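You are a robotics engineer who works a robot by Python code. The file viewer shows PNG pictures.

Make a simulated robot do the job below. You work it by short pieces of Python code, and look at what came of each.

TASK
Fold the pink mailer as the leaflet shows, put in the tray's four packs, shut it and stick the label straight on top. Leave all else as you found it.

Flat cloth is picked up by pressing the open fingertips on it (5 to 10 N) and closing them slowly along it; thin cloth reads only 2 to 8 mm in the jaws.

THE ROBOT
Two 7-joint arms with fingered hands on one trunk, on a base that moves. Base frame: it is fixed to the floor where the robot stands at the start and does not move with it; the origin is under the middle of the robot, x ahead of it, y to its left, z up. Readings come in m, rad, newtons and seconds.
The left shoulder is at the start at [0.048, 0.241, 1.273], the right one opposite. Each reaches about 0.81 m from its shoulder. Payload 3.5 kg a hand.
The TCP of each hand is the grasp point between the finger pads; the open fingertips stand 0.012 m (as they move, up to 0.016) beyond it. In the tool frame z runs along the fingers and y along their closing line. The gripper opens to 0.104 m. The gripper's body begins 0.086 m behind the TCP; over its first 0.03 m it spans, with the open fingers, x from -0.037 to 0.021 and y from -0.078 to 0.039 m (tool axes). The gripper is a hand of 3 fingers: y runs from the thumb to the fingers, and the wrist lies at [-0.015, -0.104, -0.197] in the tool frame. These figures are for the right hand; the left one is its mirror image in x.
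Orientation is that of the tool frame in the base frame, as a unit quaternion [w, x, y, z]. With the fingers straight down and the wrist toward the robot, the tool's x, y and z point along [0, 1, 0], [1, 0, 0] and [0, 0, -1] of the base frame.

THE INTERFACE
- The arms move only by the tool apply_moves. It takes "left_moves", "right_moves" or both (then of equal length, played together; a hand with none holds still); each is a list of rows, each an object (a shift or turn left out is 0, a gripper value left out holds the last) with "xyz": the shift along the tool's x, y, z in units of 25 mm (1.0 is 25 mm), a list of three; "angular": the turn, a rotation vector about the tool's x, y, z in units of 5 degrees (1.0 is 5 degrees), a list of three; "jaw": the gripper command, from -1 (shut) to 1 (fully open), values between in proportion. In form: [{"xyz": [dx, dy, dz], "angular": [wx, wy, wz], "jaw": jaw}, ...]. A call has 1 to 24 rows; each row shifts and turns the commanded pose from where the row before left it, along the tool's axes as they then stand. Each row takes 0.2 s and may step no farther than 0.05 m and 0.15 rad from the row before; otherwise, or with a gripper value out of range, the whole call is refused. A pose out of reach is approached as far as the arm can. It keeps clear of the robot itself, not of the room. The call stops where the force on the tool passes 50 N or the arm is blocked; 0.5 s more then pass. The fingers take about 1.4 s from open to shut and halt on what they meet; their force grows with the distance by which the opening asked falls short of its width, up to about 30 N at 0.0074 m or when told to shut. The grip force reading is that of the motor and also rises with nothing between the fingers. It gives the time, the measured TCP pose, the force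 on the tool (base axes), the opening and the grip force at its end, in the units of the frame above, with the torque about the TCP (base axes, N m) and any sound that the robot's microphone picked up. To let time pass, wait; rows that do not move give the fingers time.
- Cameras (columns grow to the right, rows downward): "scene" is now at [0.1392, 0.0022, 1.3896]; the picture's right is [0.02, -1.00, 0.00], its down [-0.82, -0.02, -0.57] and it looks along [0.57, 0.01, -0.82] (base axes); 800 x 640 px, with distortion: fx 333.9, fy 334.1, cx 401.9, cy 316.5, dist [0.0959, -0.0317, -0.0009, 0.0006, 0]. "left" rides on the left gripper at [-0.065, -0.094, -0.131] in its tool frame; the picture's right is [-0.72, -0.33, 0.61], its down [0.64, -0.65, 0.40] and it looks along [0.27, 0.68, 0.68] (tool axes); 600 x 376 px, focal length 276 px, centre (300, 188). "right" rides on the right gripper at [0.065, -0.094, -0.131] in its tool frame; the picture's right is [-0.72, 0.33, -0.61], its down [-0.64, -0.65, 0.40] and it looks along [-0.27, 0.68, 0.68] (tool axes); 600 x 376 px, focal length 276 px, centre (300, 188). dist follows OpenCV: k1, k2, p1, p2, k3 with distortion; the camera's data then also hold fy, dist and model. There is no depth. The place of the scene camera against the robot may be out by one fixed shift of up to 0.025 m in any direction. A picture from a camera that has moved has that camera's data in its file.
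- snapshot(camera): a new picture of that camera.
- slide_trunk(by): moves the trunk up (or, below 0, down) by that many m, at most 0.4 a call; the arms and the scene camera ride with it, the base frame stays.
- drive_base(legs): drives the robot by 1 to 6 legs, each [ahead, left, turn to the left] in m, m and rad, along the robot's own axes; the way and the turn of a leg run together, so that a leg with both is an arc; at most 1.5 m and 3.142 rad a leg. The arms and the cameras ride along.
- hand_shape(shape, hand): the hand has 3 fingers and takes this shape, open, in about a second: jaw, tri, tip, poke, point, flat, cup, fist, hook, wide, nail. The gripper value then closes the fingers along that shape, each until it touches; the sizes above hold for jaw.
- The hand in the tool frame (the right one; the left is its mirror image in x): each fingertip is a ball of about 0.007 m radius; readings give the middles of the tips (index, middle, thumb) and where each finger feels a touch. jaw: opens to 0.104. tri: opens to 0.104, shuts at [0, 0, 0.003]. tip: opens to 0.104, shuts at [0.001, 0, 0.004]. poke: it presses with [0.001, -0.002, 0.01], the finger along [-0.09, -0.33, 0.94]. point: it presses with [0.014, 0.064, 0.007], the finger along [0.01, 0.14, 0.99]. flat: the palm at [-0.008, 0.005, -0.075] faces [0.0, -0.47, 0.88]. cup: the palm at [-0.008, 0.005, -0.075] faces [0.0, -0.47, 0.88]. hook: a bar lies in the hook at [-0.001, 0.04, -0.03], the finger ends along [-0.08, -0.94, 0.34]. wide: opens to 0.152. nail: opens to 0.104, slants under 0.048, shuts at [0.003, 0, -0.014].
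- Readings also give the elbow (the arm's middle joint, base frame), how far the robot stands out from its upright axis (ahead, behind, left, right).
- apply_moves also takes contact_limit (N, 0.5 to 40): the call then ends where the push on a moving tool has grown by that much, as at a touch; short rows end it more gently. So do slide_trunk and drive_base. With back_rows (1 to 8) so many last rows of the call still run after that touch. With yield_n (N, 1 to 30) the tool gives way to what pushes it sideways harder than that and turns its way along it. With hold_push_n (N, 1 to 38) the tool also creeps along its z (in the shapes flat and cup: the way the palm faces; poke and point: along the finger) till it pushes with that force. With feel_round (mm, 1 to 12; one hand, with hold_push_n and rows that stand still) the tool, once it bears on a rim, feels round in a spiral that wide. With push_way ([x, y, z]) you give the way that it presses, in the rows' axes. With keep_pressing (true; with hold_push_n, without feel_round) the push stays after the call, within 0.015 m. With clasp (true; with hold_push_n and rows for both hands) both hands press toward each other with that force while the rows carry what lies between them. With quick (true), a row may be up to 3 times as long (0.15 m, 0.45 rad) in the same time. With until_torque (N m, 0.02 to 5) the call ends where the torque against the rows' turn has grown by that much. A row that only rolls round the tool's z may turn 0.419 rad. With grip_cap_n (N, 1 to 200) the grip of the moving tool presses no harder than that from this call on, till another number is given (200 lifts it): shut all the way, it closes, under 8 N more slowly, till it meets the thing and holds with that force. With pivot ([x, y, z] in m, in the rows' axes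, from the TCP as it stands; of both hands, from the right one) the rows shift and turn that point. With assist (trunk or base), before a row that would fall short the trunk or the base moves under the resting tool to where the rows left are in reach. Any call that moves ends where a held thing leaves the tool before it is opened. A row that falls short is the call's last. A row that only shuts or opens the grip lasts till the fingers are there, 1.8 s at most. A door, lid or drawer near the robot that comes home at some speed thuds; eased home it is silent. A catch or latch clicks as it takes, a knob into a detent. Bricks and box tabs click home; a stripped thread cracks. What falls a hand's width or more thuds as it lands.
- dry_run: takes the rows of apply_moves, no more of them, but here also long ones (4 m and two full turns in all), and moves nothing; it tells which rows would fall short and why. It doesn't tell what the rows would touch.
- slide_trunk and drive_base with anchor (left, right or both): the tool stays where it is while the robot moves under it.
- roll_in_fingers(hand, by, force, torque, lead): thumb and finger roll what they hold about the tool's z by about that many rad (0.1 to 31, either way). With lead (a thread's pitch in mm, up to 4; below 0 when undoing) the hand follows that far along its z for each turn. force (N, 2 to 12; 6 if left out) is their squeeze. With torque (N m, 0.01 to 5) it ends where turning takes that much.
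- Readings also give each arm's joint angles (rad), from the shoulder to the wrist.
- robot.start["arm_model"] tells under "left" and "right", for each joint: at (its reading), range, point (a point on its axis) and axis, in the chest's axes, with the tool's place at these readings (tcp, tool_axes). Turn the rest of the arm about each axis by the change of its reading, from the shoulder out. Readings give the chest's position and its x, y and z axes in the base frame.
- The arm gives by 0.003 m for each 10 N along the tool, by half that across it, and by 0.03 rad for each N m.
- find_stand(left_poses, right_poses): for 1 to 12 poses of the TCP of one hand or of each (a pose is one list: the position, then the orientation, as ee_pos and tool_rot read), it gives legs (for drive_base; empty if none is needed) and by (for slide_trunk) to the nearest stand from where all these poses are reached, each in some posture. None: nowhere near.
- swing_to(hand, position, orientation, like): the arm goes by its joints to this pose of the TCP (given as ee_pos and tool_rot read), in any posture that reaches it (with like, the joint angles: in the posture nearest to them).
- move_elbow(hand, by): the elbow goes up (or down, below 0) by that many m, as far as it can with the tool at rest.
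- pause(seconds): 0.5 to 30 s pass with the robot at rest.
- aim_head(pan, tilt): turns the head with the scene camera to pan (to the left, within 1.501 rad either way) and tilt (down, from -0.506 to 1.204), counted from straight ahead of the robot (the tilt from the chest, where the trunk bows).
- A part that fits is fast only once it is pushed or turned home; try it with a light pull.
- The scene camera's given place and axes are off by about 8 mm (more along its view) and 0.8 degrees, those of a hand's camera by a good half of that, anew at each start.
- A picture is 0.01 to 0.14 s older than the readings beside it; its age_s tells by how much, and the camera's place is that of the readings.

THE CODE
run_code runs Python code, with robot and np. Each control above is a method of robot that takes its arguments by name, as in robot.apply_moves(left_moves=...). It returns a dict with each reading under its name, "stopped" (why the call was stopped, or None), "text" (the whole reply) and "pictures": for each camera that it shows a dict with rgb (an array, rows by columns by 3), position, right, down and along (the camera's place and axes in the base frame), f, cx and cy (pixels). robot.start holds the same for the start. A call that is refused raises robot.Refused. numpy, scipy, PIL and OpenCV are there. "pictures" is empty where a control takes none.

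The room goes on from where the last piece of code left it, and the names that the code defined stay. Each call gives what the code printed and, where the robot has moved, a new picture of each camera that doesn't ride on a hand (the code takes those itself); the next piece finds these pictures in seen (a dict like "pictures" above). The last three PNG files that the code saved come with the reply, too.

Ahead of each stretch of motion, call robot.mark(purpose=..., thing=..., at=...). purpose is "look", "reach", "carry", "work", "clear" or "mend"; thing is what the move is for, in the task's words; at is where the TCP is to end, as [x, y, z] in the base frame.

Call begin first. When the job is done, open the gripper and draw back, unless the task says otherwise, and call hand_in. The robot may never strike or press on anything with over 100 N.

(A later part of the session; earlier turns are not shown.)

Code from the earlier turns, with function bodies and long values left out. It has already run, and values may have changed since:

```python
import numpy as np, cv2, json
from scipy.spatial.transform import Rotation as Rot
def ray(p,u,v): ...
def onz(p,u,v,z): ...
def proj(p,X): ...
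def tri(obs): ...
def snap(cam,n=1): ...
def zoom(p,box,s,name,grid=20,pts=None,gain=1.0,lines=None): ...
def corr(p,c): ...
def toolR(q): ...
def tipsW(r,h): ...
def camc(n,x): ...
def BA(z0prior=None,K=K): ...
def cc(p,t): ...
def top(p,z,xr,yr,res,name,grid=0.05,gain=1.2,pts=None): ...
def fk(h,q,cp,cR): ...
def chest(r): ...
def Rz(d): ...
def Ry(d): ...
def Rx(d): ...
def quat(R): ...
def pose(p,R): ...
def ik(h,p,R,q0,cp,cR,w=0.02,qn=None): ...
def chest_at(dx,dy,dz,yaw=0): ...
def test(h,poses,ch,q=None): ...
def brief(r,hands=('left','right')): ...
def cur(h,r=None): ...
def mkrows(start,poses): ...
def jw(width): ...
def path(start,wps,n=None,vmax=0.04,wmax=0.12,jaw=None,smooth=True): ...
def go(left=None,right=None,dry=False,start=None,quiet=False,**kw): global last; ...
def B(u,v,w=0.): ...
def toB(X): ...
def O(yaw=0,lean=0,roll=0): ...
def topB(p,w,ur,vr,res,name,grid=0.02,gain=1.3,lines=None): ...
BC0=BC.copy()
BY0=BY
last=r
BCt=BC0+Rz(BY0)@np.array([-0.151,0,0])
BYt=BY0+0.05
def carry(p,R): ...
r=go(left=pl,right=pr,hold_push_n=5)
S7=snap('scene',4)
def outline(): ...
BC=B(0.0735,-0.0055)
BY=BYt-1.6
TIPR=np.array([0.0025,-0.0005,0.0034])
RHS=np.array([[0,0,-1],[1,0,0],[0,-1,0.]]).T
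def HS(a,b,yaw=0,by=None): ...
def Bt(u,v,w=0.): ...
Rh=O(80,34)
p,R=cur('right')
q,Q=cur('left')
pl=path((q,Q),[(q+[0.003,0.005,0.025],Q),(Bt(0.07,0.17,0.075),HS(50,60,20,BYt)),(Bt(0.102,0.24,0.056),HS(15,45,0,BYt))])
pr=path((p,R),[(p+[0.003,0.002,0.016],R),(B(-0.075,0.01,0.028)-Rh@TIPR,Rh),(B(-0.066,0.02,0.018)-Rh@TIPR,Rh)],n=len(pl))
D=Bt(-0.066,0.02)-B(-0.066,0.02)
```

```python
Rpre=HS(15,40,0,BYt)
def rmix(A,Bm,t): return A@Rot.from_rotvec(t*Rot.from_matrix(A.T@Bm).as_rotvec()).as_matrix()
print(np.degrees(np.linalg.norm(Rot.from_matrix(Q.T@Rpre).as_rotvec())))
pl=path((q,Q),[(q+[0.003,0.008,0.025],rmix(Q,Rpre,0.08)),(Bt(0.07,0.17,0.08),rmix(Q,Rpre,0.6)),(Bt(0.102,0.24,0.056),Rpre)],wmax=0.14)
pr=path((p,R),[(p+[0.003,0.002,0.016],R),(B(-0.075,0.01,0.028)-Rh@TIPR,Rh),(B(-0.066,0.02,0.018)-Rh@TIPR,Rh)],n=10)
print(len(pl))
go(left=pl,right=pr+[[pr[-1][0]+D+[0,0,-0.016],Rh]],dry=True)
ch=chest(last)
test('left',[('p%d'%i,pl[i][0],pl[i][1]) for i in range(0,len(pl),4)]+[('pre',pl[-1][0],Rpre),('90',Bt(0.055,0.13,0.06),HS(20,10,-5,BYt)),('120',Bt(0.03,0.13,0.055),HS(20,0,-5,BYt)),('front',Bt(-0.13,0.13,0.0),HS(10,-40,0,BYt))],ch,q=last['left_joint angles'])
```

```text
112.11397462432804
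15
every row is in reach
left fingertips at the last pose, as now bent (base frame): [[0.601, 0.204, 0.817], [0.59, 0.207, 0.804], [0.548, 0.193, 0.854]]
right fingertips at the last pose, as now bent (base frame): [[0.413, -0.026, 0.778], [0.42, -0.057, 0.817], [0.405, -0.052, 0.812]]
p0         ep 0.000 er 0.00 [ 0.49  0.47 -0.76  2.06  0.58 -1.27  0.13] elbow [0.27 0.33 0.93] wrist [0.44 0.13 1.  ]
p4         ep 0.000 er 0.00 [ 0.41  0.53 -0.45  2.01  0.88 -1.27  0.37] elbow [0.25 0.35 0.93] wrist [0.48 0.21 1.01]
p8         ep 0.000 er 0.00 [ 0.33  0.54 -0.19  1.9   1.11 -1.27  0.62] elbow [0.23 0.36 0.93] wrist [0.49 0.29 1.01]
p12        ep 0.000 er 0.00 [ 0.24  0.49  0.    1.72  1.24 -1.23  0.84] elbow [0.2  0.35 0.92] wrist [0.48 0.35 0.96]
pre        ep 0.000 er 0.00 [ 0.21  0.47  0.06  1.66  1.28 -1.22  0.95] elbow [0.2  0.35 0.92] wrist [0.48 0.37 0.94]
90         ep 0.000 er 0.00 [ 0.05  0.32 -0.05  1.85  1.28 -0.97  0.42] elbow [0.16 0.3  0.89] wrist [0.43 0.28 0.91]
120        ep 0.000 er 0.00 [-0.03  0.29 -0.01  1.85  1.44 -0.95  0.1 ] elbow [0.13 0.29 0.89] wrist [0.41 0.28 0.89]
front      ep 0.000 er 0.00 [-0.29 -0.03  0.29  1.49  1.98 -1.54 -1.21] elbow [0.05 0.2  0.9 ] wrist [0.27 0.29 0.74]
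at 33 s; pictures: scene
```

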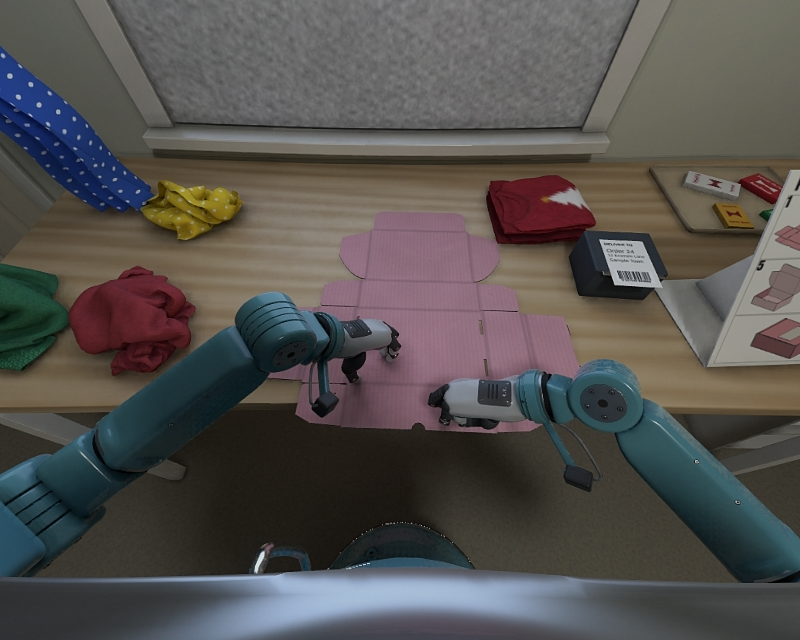

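```python
for i,w in enumerate(pl): w[0]=w[0]+[0,0,0.005*min(1,(i+1)/4)]
robot.mark(purpose='reach',thing='pink mailer: floor panel and back wall',at=[float(a) for a in pr[-1][0]])
r=go(left=pl,right=pr)
print(toB(tipsW(r,'right')[0]),tipsW(r,'left'))
def down(h): return [float(a) for a in cur(h)[1].T@np.array([0,0,-1.])]
p,R=cur('right'); dz=0.7895-tipsW(r,'right')[0][2]
robot.mark(purpose='work',thing='pink mailer: draw it over the table edge',at=[float(a) for a in p+D+[0,0,dz]])
r=go(right=[[p+[0,0,dz],R]]*5,hold_push_n=5,push_way=down('right'))
print(toB(tipsW(r,'right')[0]))
```

```text
t 36.6 stopped: None
left [0.5735 0.2037 0.8382] [0.266, 0.317, 0.728, -0.546] F [0.4, 0.7, 0.4] M [0.01, -0.01, -0.01] w 0.0503 gf 0.0 q [0.222, 0.496, 0.049, 1.658, 1.288, -1.213, 0.967]
right [ 0.4897 -0.0275  0.7949] [0.021, 0.076, 0.955, 0.287] F [-0.1, 0.3, -0.2] M [-0.01, -0.03, -0.01] w 0.0 gf 0.1 q [0.258, 0.349, -0.497, 1.754, 1.421, -0.949, -1.161]
  * left joints allow a turn about the tool's z of [1.745, -1.92]
  * right joints allow a turn about the tool's z of [1.047, -4.538]
[-0.0686  0.0179  0.0122] [[0.6013 0.2058 0.8218]
 [0.5905 0.2086 0.809 ]
 [0.5484 0.1937 0.858 ]]
t 37.8 stopped: None
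right [ 0.4887 -0.0282  0.79  ] [0.02, 0.077, 0.954, 0.291] F [-1.4, -0.9, 4.6] M [-0.03, -0.01, -0.05] w 0.0 gf 0.1 q [0.255, 0.346, -0.496, 1.735, 1.435, -0.948, -1.187]
  * left_mean force [0.1, 0.15, 0.04]
  * right_mean force [-0.75, -0.67, 4.26]
  * right_touch [[0.0018, -0.0049, 0.0059], None, None]
  * right joints allow a turn about the tool's z of [1.047, -4.538]
[-0.0685  0.0171  0.0072]
at 38 s; pictures: scene
```

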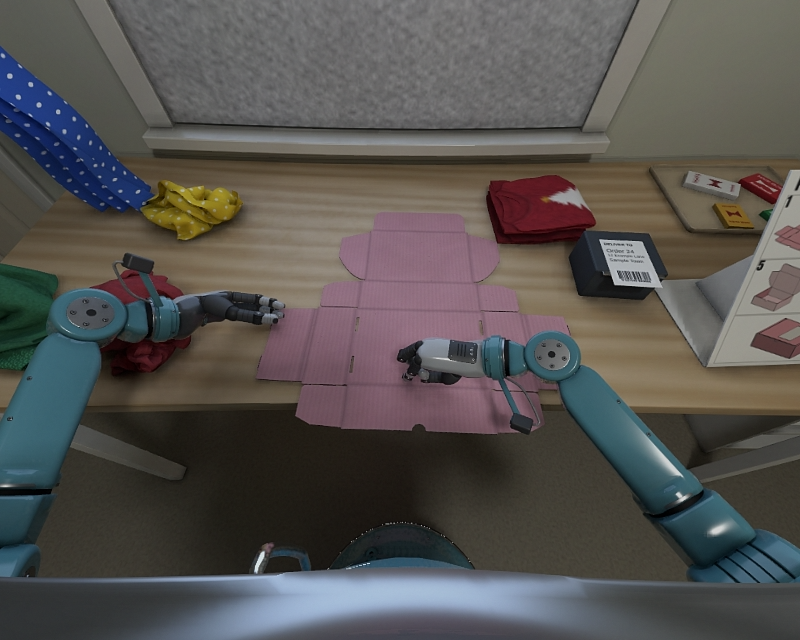

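```python
p,R=cur('right')
D=Bt(-0.0685,0.017)-B(-0.0685,0.017); print(D)
r=go(right=path((p,R),[(p+D,R)],n=7),hold_push_n=4.5,push_way=down('right'))
BC=BCt.copy();BY=BYt
print(toB(tipsW(r,'right')[0]))
S7=snap('scene',4)
topB(cc(S7,'scene'),0.002,(-0.2,0.40),(-0.31,0.31),0.0005,'b.png',lines=outline())
L7=snap('left',3); zoom(cc(L7,'left'),(0,0,600,376),2,'c.png',grid=50)
```

```text
[-0.0741  0.0005  0.    ]
t 39.8 stopped: None
right [ 0.4158 -0.0264  0.7876] [0.021, 0.075, 0.954, 0.29] F [0.9, 0.9, 4.2] M [0.03, -0.01, -0.01] w 0.0 gf 0.0 q [0.04, 0.415, -0.517, 1.96, 1.349, -0.864, -1.147]
  * right_touch [[0.0026, -0.0044, 0.0066], None, None]
  * right joints allow a turn about the tool's z of [0.873, -4.014]
[-0.0672  0.0206  0.0046]
at 40 s; pictures: scene, b.png, c.png
```

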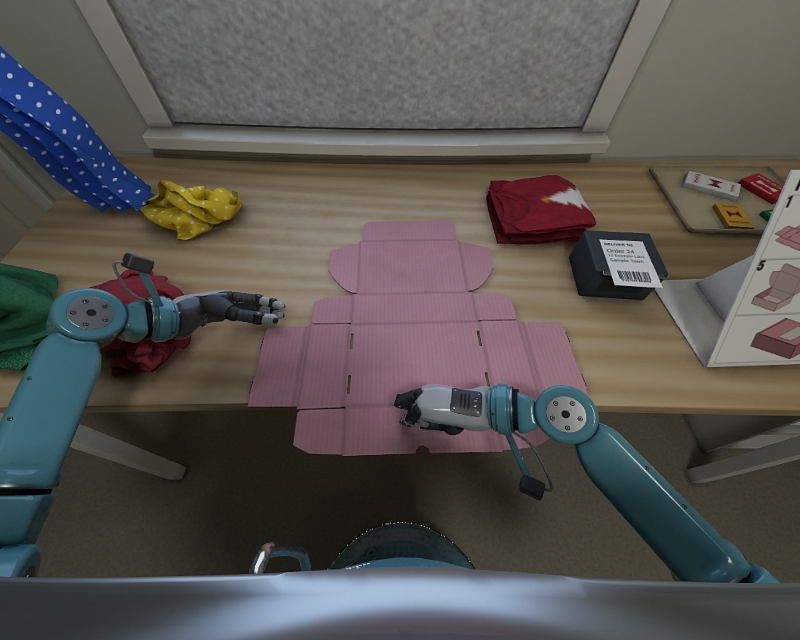

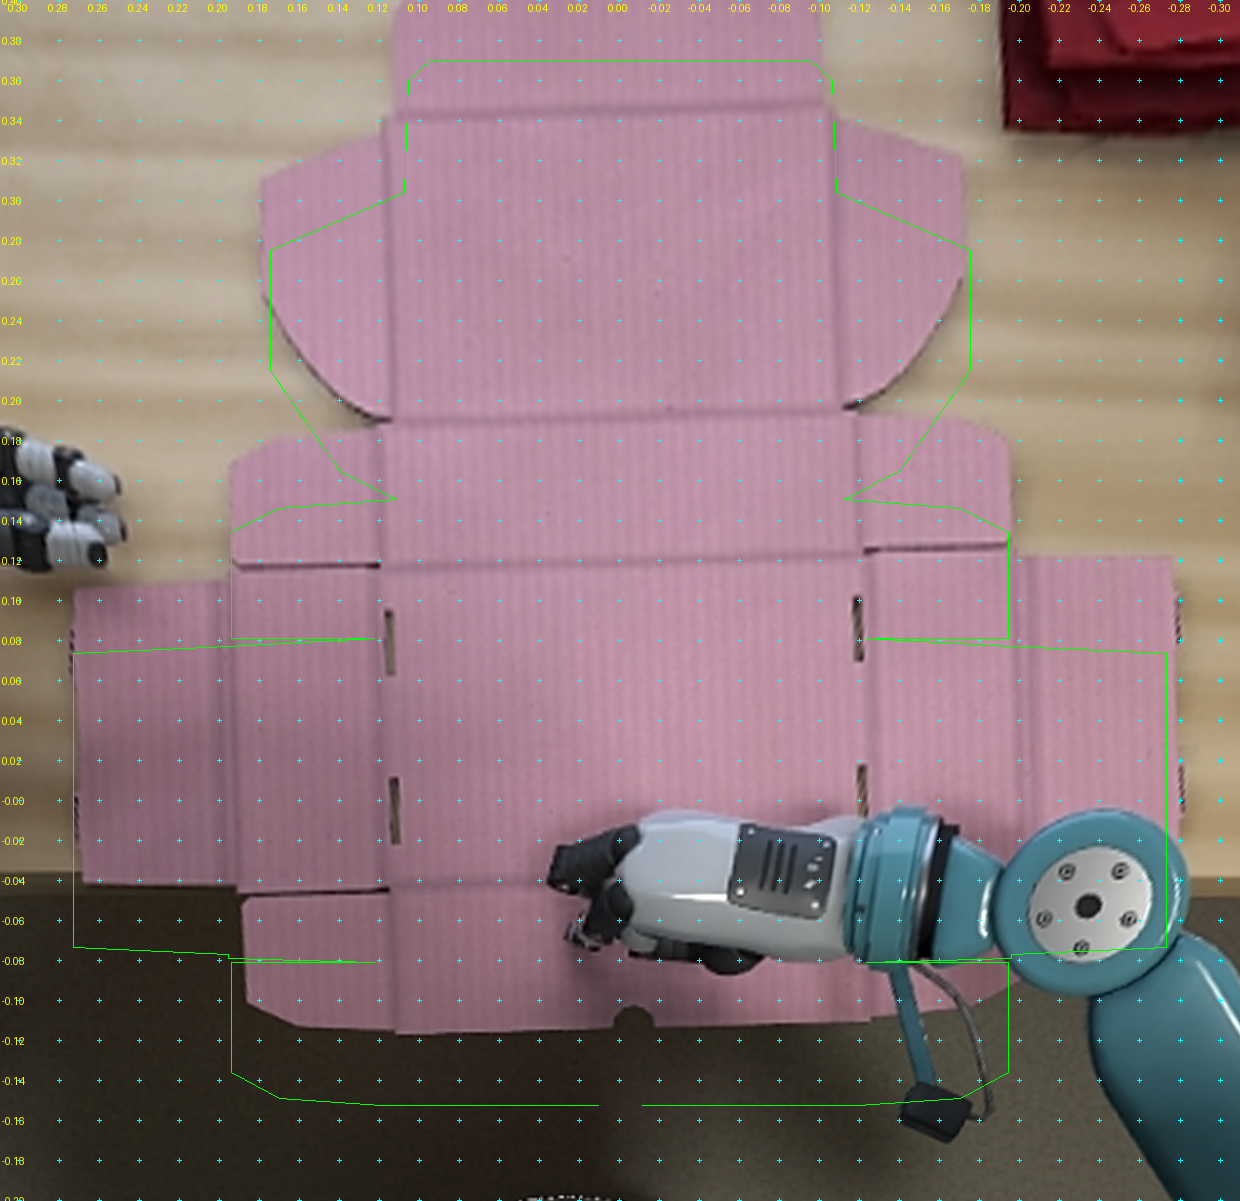

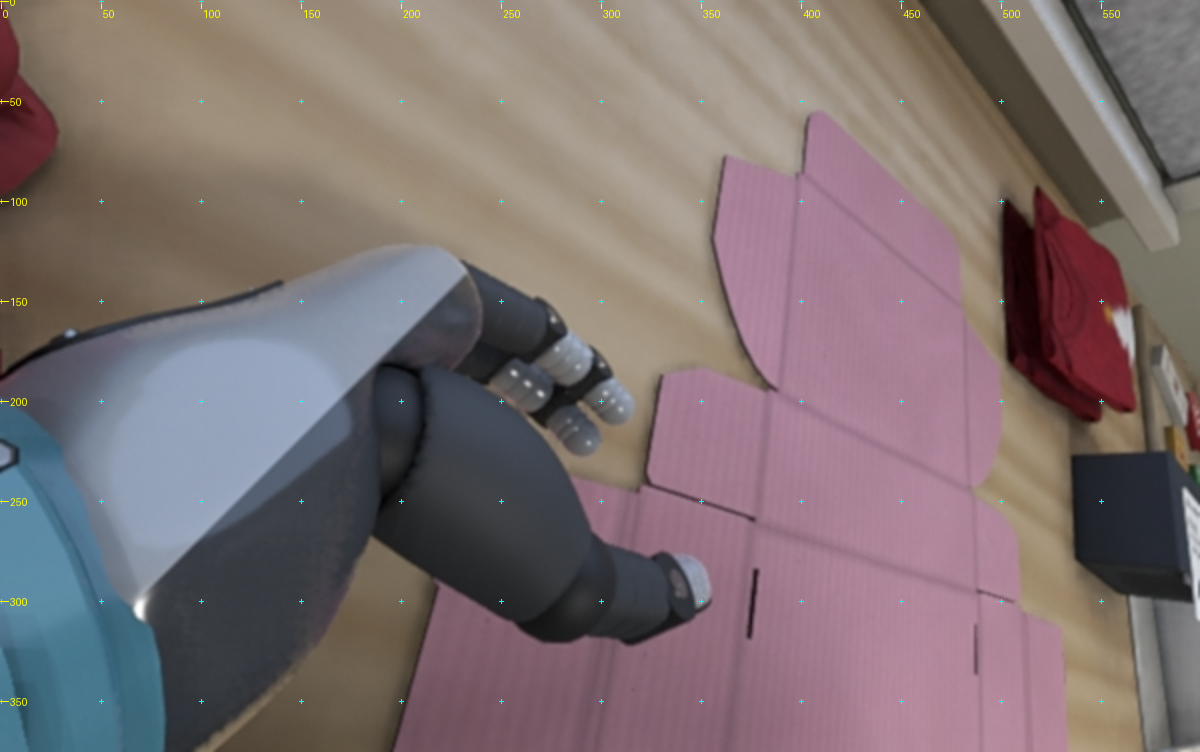

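```python
R7=snap('right',3)
zoom(cc(S7,'scene'),(240,210,600,470),4.2,'a.png')
zoom(cc(L7,'left'),(300,40,550,340),4.5,'b.png')
zoom(cc(R7,'right'),(0,0,600,376),2.5,'c.png',grid=50)
```

```text
at 40 s; pictures: a.png, b.png, c.png
```

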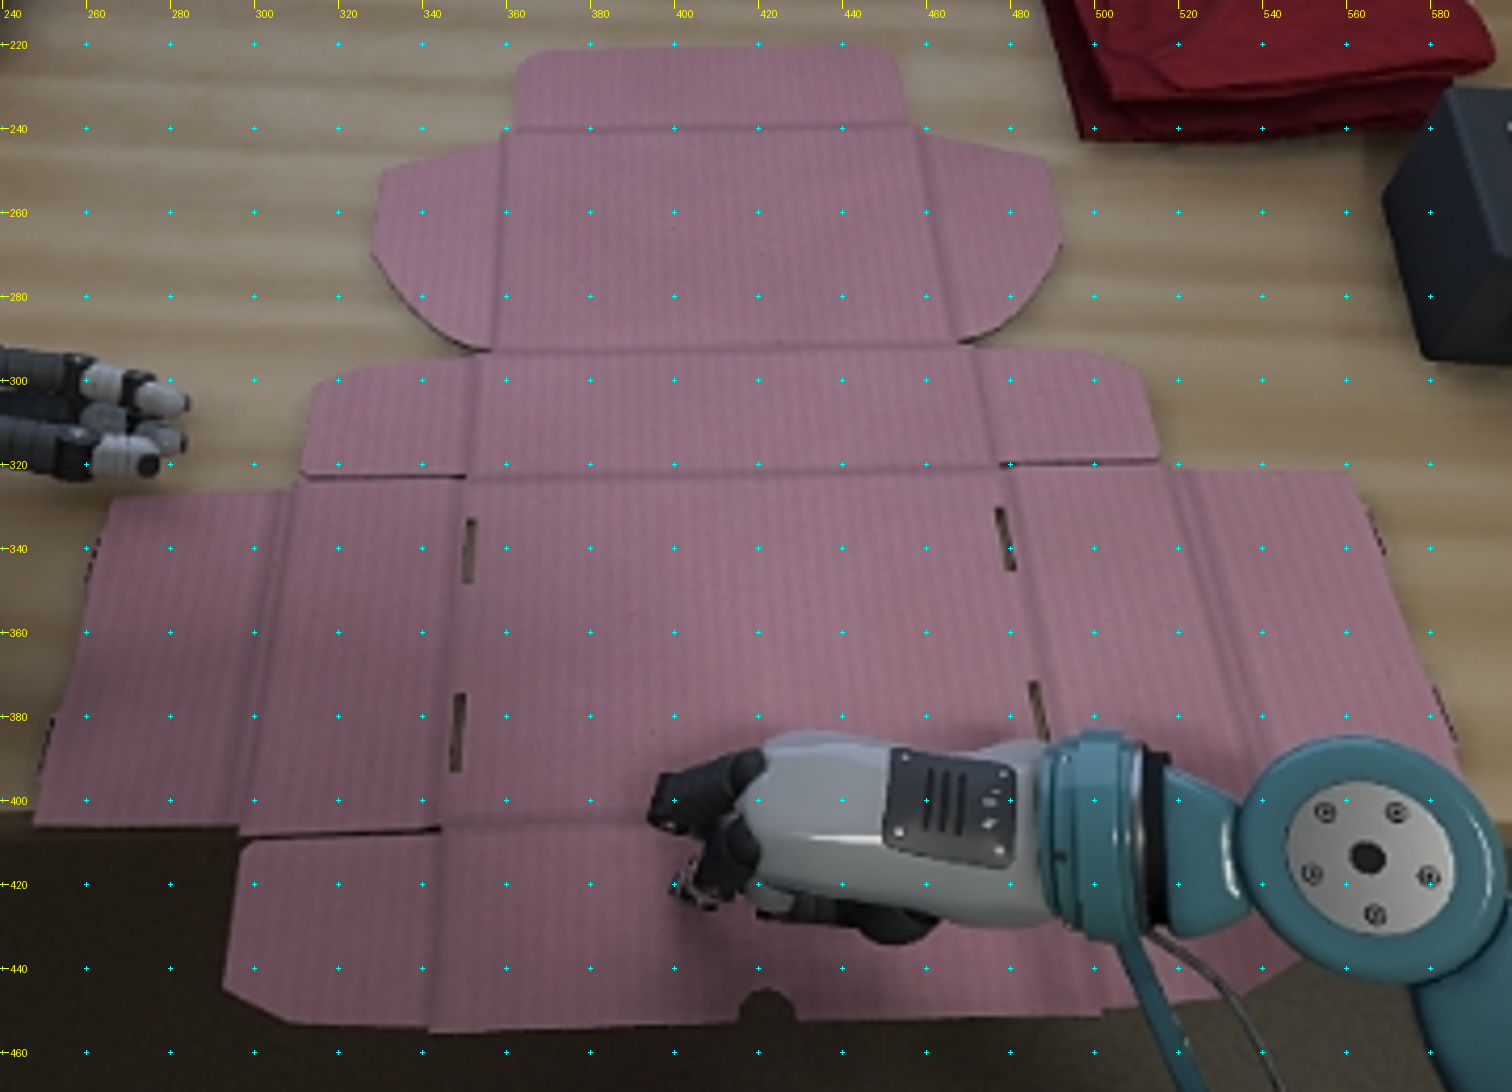

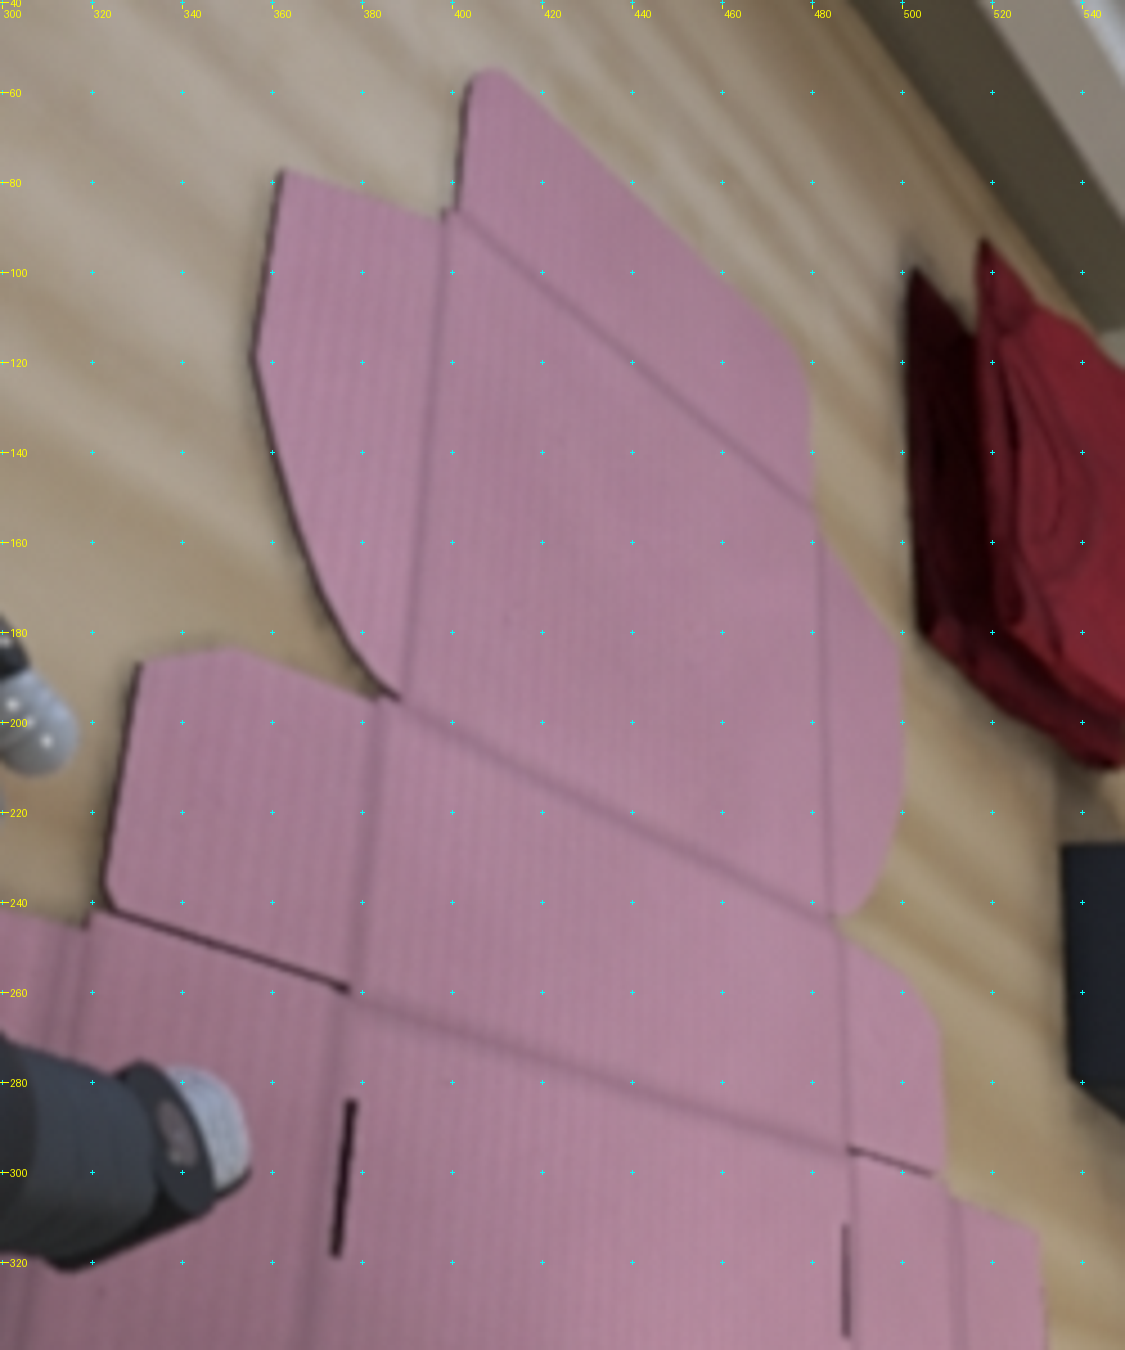

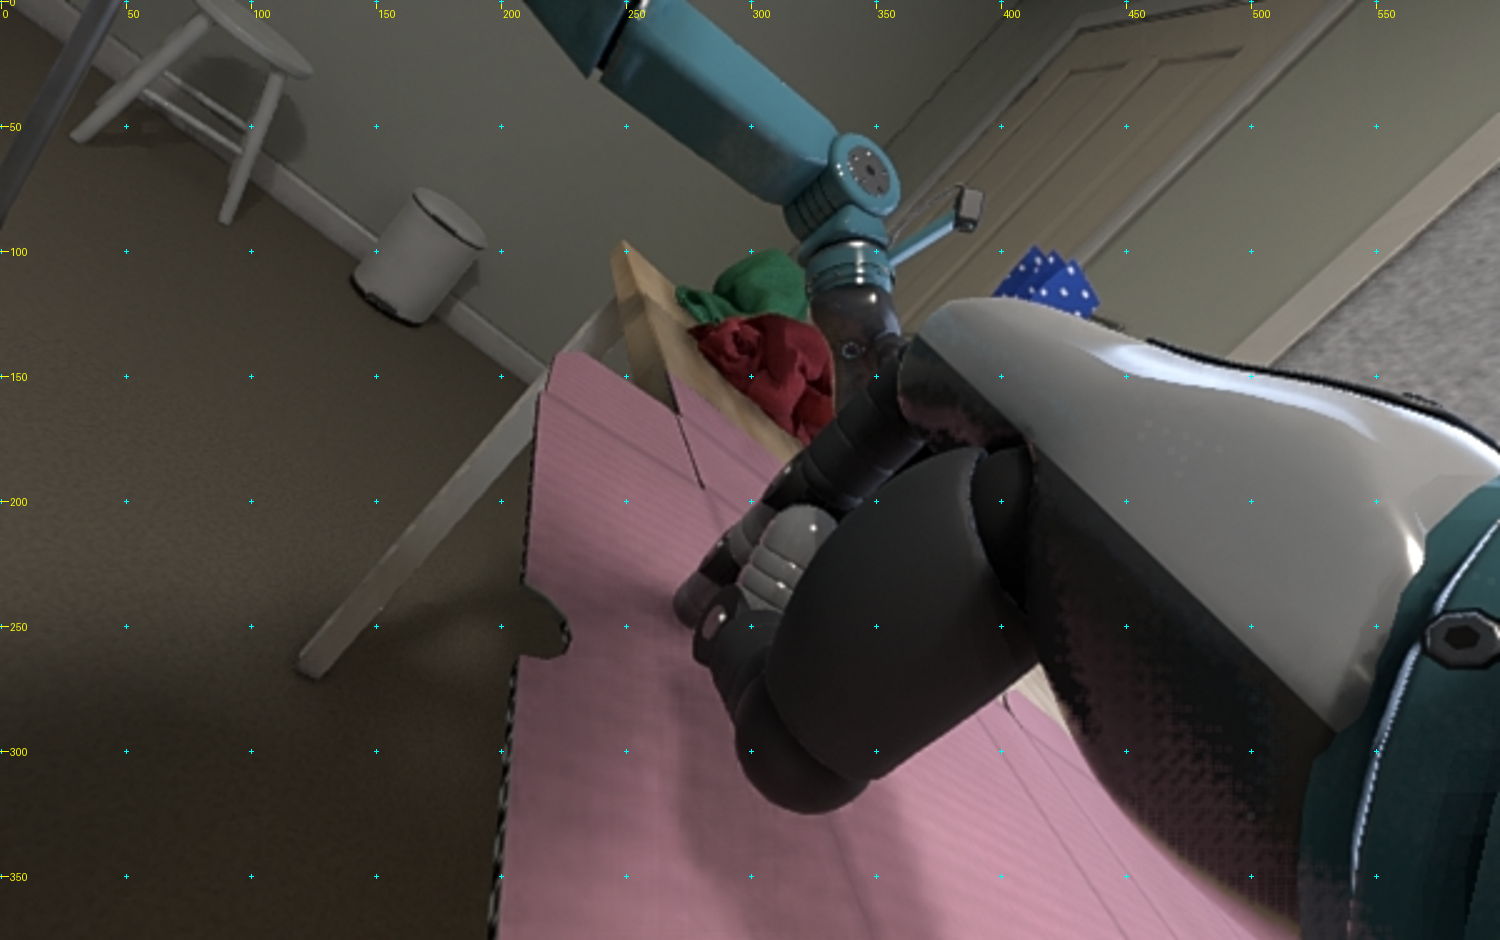

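```python
cs,cl,cr=cc(S7,'scene'),cc(L7,'left'),cc(R7,'right')
for k,o in dict(slotBL=[(cs,351.3,340.5),(cl,376,301.5)],BL=[(cs,350.5,323),(cl,377.5,259.5)],lidL=[(cs,356.5,293),(cl,388.5,194.7)],wingL2=[(cs,330.7,250),(cl,362.5,77.3)],tuckL=[(cs,361.5,240.5),(cl,401.5,86)],BR=[(cs,477.5,320),(cl,488,295)],earBL=[(cs,314.5,300.7),(cl,330.5,186.7)],notchL=[(cs,415.3,452.3),(cr,209.5,233)],notchR=[(cs,429,452),(cr,207,261)],fwL=[(cs,341.7,455.5),(cr,215.5,156)]).items():
    X,e=tri(o); print(k,toB(X),e)
```

```text
slotBL [0.0772 0.1155 0.0032] [0.001, 0.001]
BL [0.1166 0.1201 0.0025] [0.0004, 0.0004]
lidL [0.19   0.1142 0.0019] [0.0002, 0.0002]
wingL2 [0.3118 0.1798 0.0005] [0.0006, 0.0006]
tuckL [0.3424 0.1138 0.0021] [0.0001, 0.0001]
BR [ 0.1218 -0.1203  0.0054] [0.001, 0.001]
earBL [0.1688 0.1954 0.0012] [0.0015, 0.0015]
notchL [-0.1126  0.0036 -0.0032] [0.0009, 0.0009]
notchR [-0.112  -0.017  -0.0034] [0.0008, 0.0008]
fwL [-0.1163  0.1132 -0.0038] [0.0007, 0.0007]
at 40 s; pictures: none, as the robot has not moved
```

```python
BC=Bt(0.039,-0.003); BY=BYt+1.35
Rpre=HS(15,40)
p,R=cur('right')
pr=path((p,R),[(p+[0.001,0,-0.009],R)],n=5)
pl=path(cur('left'),[(B(0.102,0.235,0.054),Rpre)],n=5)
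robot.mark(purpose='work',thing='pink mailer: lever the back wall off the table',at=[float(a) for a in pr[-1][0]])
r=go(left=pl,right=pr)
print(toB(tipsW(r,'right')[0]),[toB(t) for t in tipsW(r,'left')])
def look(l=True,rr=False,box=(240,150,600,470),s=3.5):
    global cs,cl,cr
    cs=cc(snap('scene',3),'scene'); zoom(cs,box,s,'a.png')
    if l: cl=cc(snap('left',3),'left'); zoom(cl,(0,0,600,376),2.2,'b.png',grid=50)
    if rr: cr=cc(snap('right',3),'right'); zoom(cr,(0,0,600,376),2.2,'c.png',grid=50)
look()
```

```text
t 41.3 stopped: None
left [0.608  0.1956 0.8354] [0.274, 0.311, 0.731, -0.542] F [0.1, -0.4, -0.1] M [-0.01, 0.01, 0.03] w 0.0503 gf 0.0 q [0.326, 0.459, -0.002, 1.55, 1.248, -1.185, 0.962]
right [ 0.4154 -0.0262  0.7801] [0.02, 0.076, 0.954, 0.291] F [-0.6, -2.0, 6.4] M [0.04, -0.01, 0.0] w 0.0 gf 0.1 q [0.042, 0.41, -0.52, 1.927, 1.37, -0.857, -1.185]
  * right_touch [[-0.0034, 0.0009, 0.0083], None, None]
  * left joints allow a turn about the tool's z of [1.571, -1.745]
  * right joints allow a turn about the tool's z of [0.873, -4.538]
[-0.106   0.0263 -0.0029] [array([0.1306, 0.2346, 0.0392]), array([0.12  , 0.2379, 0.0263]), array([0.077 , 0.2249, 0.0751])]
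at 41 s; pictures: scene, a.png, b.png
```

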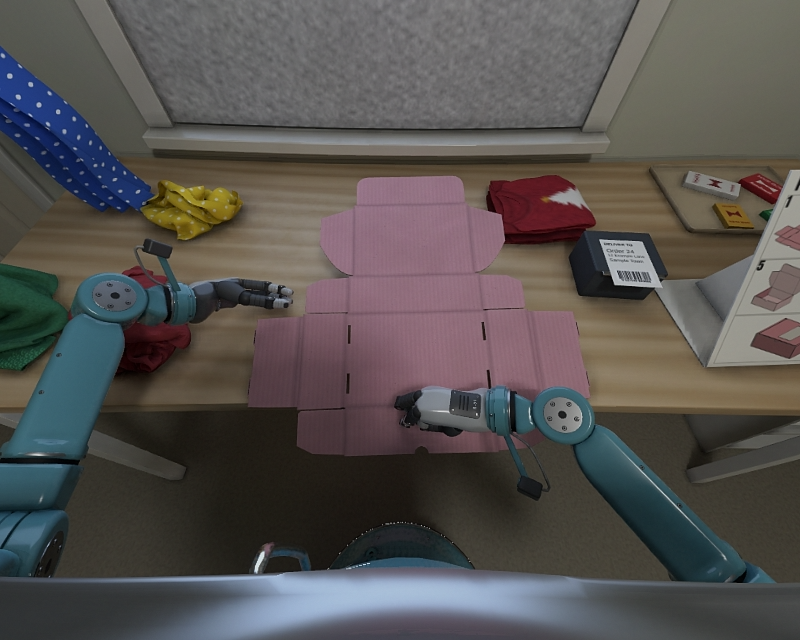

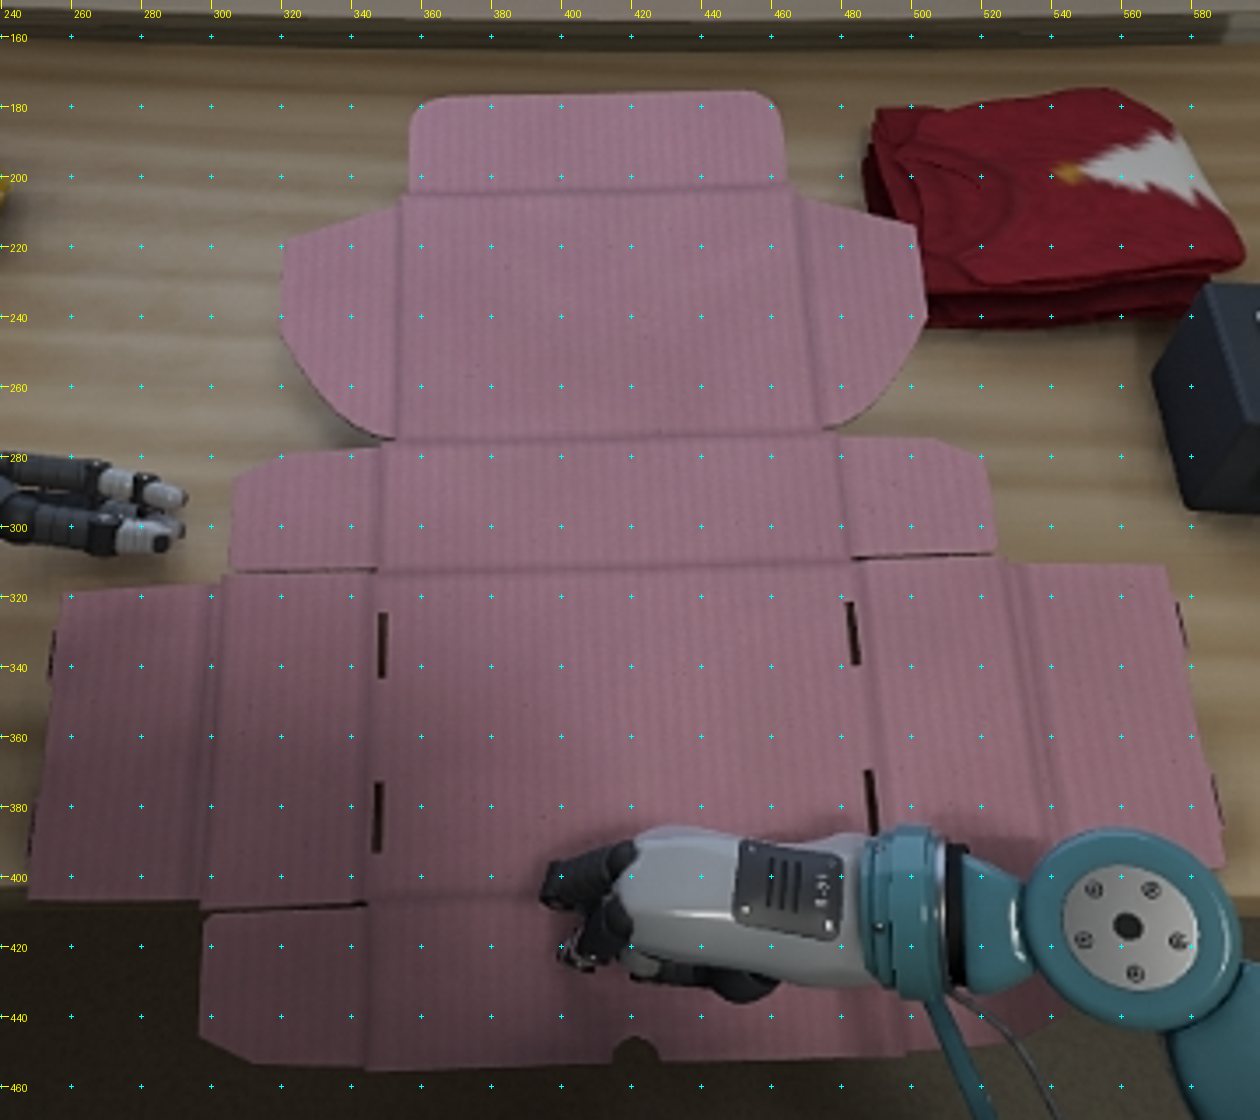

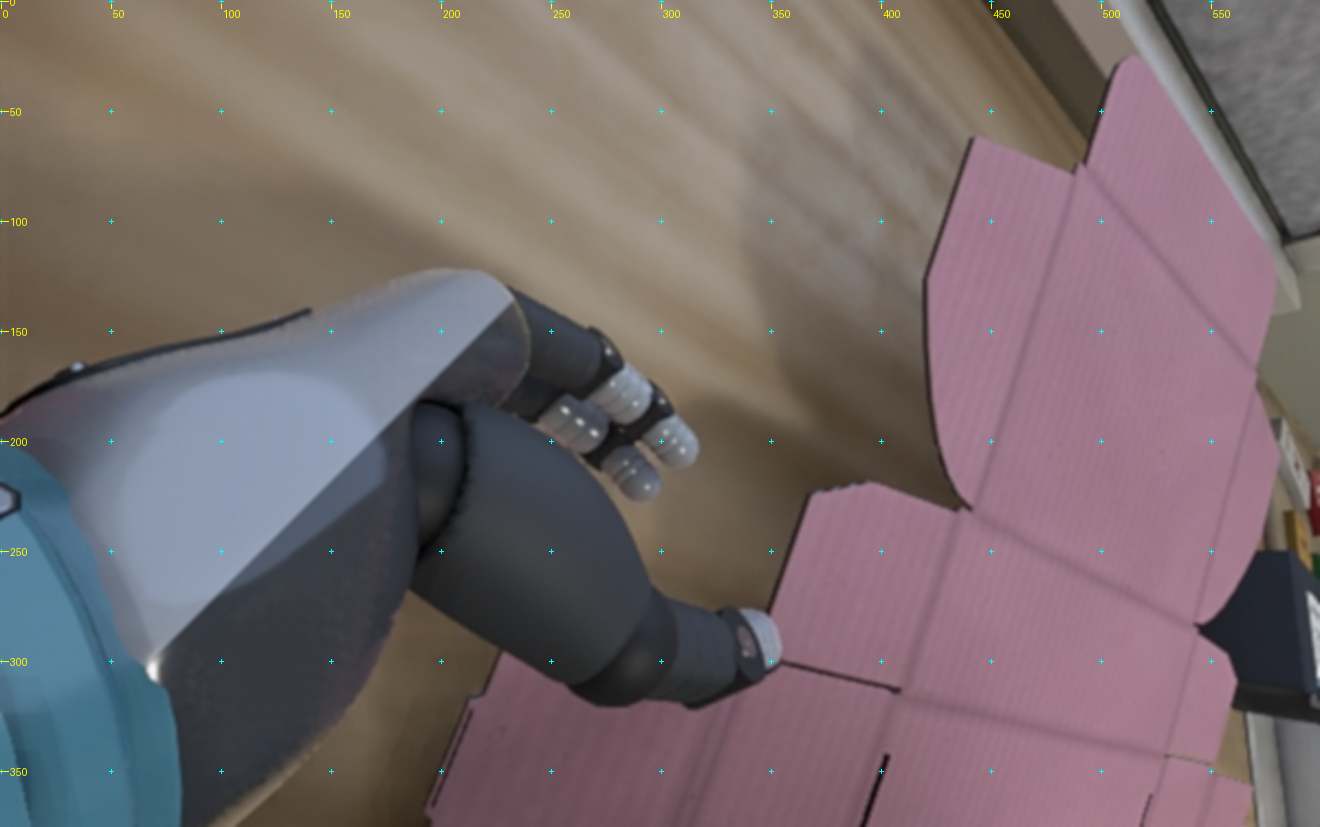

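```python
for k,o in dict(BL=[(cs,347.5,312.3),(cl,408.7,313.3)],lidL=[(cs,352.3,275),(cl,441,230.5)],wingL2=[(cs,320.5,218),(cl,442,62)],earBL=[(cs,306.3,286),(cl,368,224)],earBL2=[(cs,318,280),(cl,395,218.5)],BR=[(cs,483.5,309),(cl,529.5,343)]).items():
    X,e=tri(o); print(k,toB(X),e)
```

```text
BL [0.0747 0.1207 0.0462] [0.0002, 0.0002]
lidL [0.145  0.114  0.0663] [0.0005, 0.0005]
wingL2 [0.2628 0.1778 0.0983] [0.0003, 0.0003]
earBL [0.1256 0.1961 0.0598] [0.0008, 0.0008]
earBL2 [0.1355 0.1753 0.0653] [0.0013, 0.0013]
BR [ 0.0727 -0.12    0.0518] [0.0002, 0.0002]
at 41 s; pictures: none, as the robot has not moved
```

```python
tgt=B(0.095,0.133,0.053)
robot.mark(purpose='reach',thing='pink mailer: back wall',at=[float(a) for a in tgt])
r=go(left=path(cur('left'),[(B(0.097,0.20,0.052),Rpre),(tgt,Rpre)],n=6))
print([toB(t) for t in tipsW(r,'left')])
Rh=O(42,32)
p,R=cur('right')
pr=path((p,R),[(p+[0.004,0,0.022],R),(B(-0.05,0.03,0.04)-rmix(R,Rh,0.6)@TIPR,rmix(R,Rh,0.6)),(B(-0.005,0.035,0.037)-Rh@TIPR,Rh)])
print(len(pr)); go(right=pr+[[pr[-1][0]+[0,0,-0.03],Rh]],dry=True)
look()
```

```text
t 43.1 stopped: None
left [0.6051 0.0926 0.8326] [0.276, 0.31, 0.728, -0.545] F [-0.6, 0.3, 0.2] M [0.0, 0.04, 0.0] w 0.0499 gf 0.1 q [0.312, 0.309, -0.148, 1.681, 1.016, -1.107, 1.157]
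  * left_touch [[-0.0149, 0.0256, -0.0636], None, None]
  * right_touch [[-0.0029, 0.0021, 0.0088], None, None]
  * left joints allow a turn about the tool's z of [1.745, -1.92]
[array([0.1213, 0.1308, 0.0361]), array([0.1104, 0.1351, 0.0235]), array([0.0674, 0.1225, 0.0723])]
7
every row is in reach
right fingertips at the last pose, as now bent (base frame): [[0.515, -0.01, 0.787], [0.502, -0.039, 0.827], [0.494, -0.026, 0.822]]
at 43 s; pictures: scene, a.png, b.png
```

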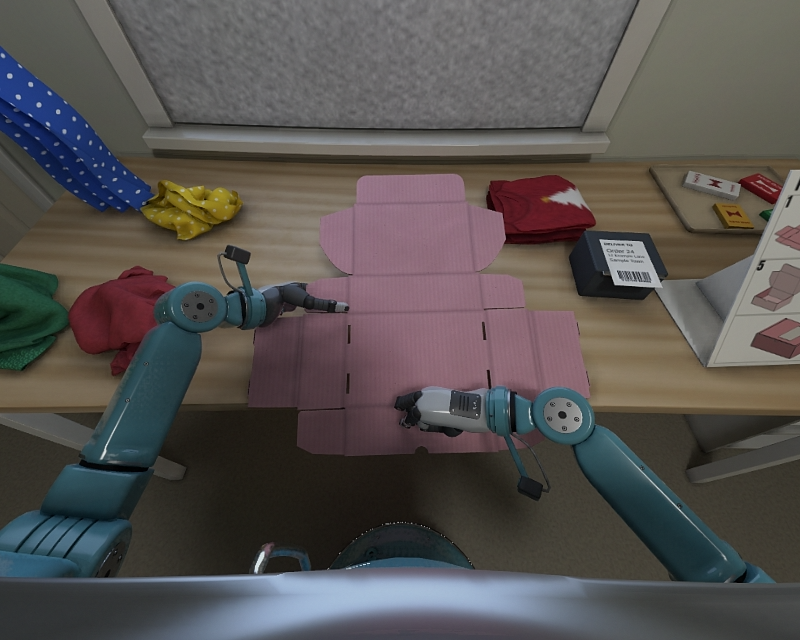

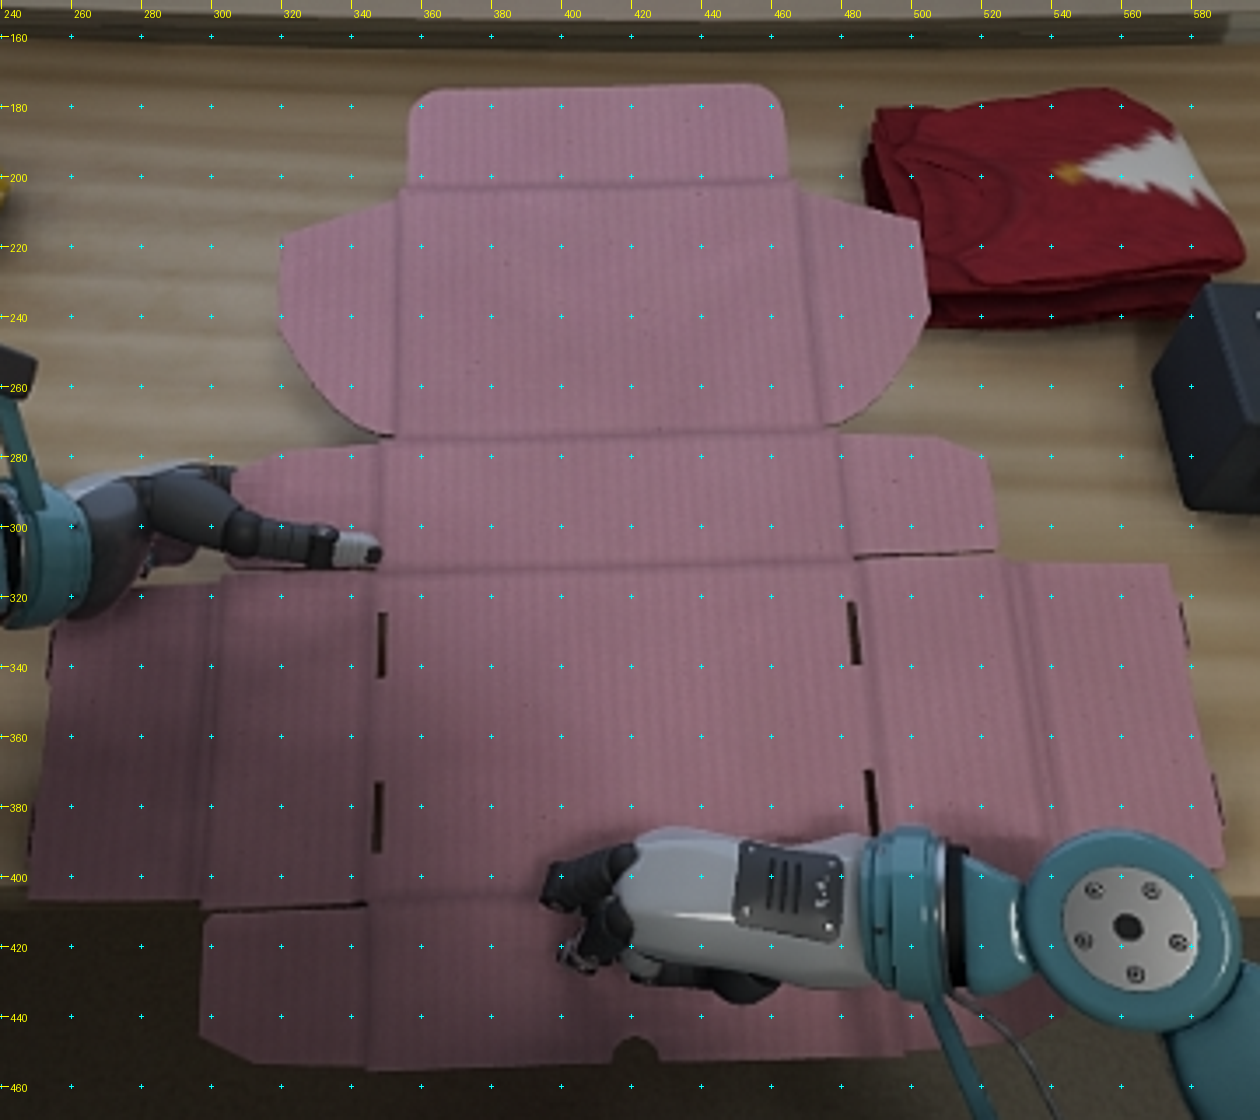

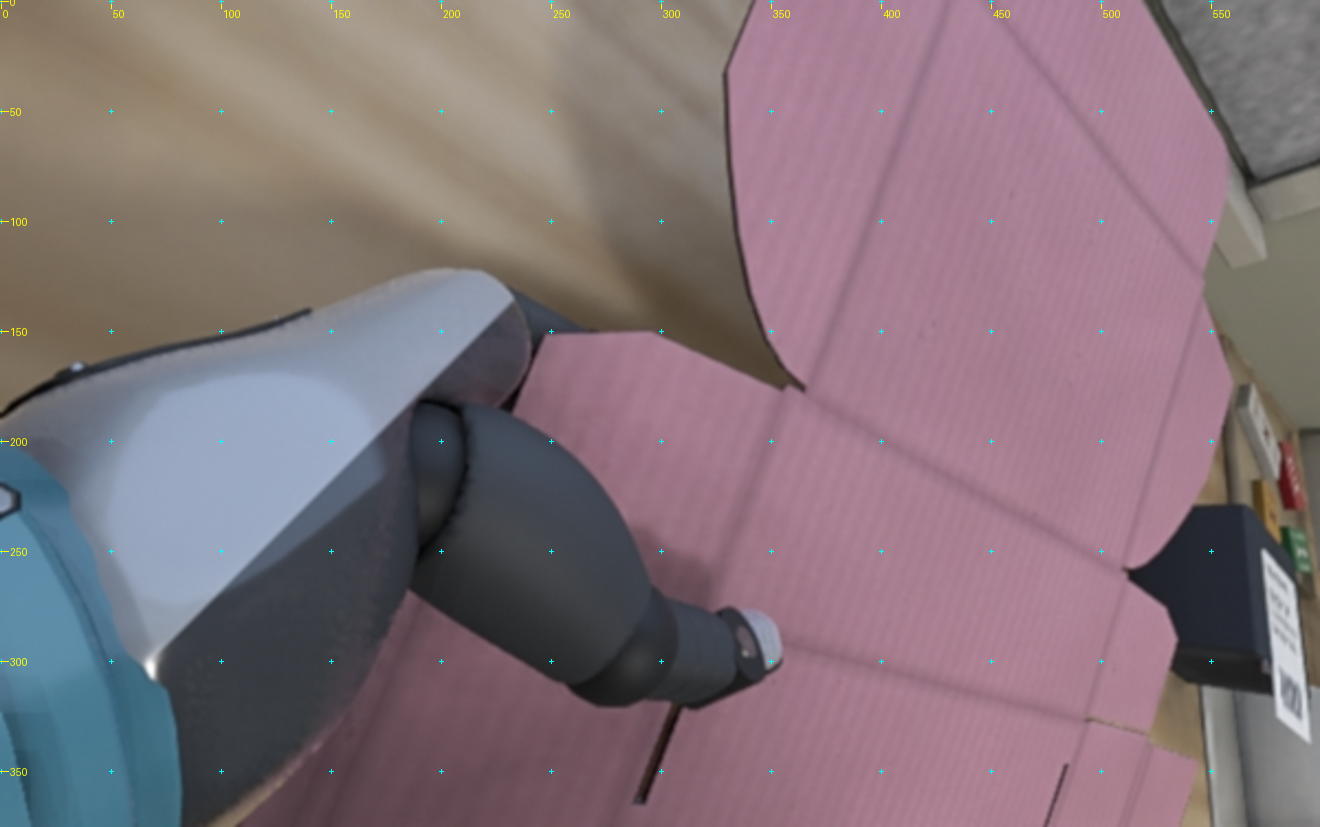

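```python
p,R=cur('right')
pr=path((p,R),[(p+[0.004,0,0.03],R),(B(-0.085,0.028,0.05)-rmix(R,Rh,0.2)@TIPR,rmix(R,Rh,0.2)),(B(-0.005,0.035,0.052)-Rh@TIPR,Rh)],n=9)
robot.mark(purpose='reach',thing='pink mailer: floor panel',at=[float(a) for a in pr[-1][0]])
r=go(right=pr)
print(toB(tipsW(r,'right')[0]))
look()
```

```text
t 45.5 stopped: None
right [ 0.5159 -0.0119  0.8336] [0.101, 0.36, 0.891, 0.256] F [0.0, -0.2, -0.3] M [0.02, -0.01, -0.01] w 0.0 gf 0.1 q [0.009, 0.11, -0.468, 2.084, 0.419, -0.761, -0.382]
  * left_touch [[-0.0149, 0.0283, -0.0626], None, None]
  * right joints allow a turn about the tool's z of [0.175, -5.236]
[-0.0021  0.0358  0.0509]
at 45 s; pictures: scene, a.png, b.png
```

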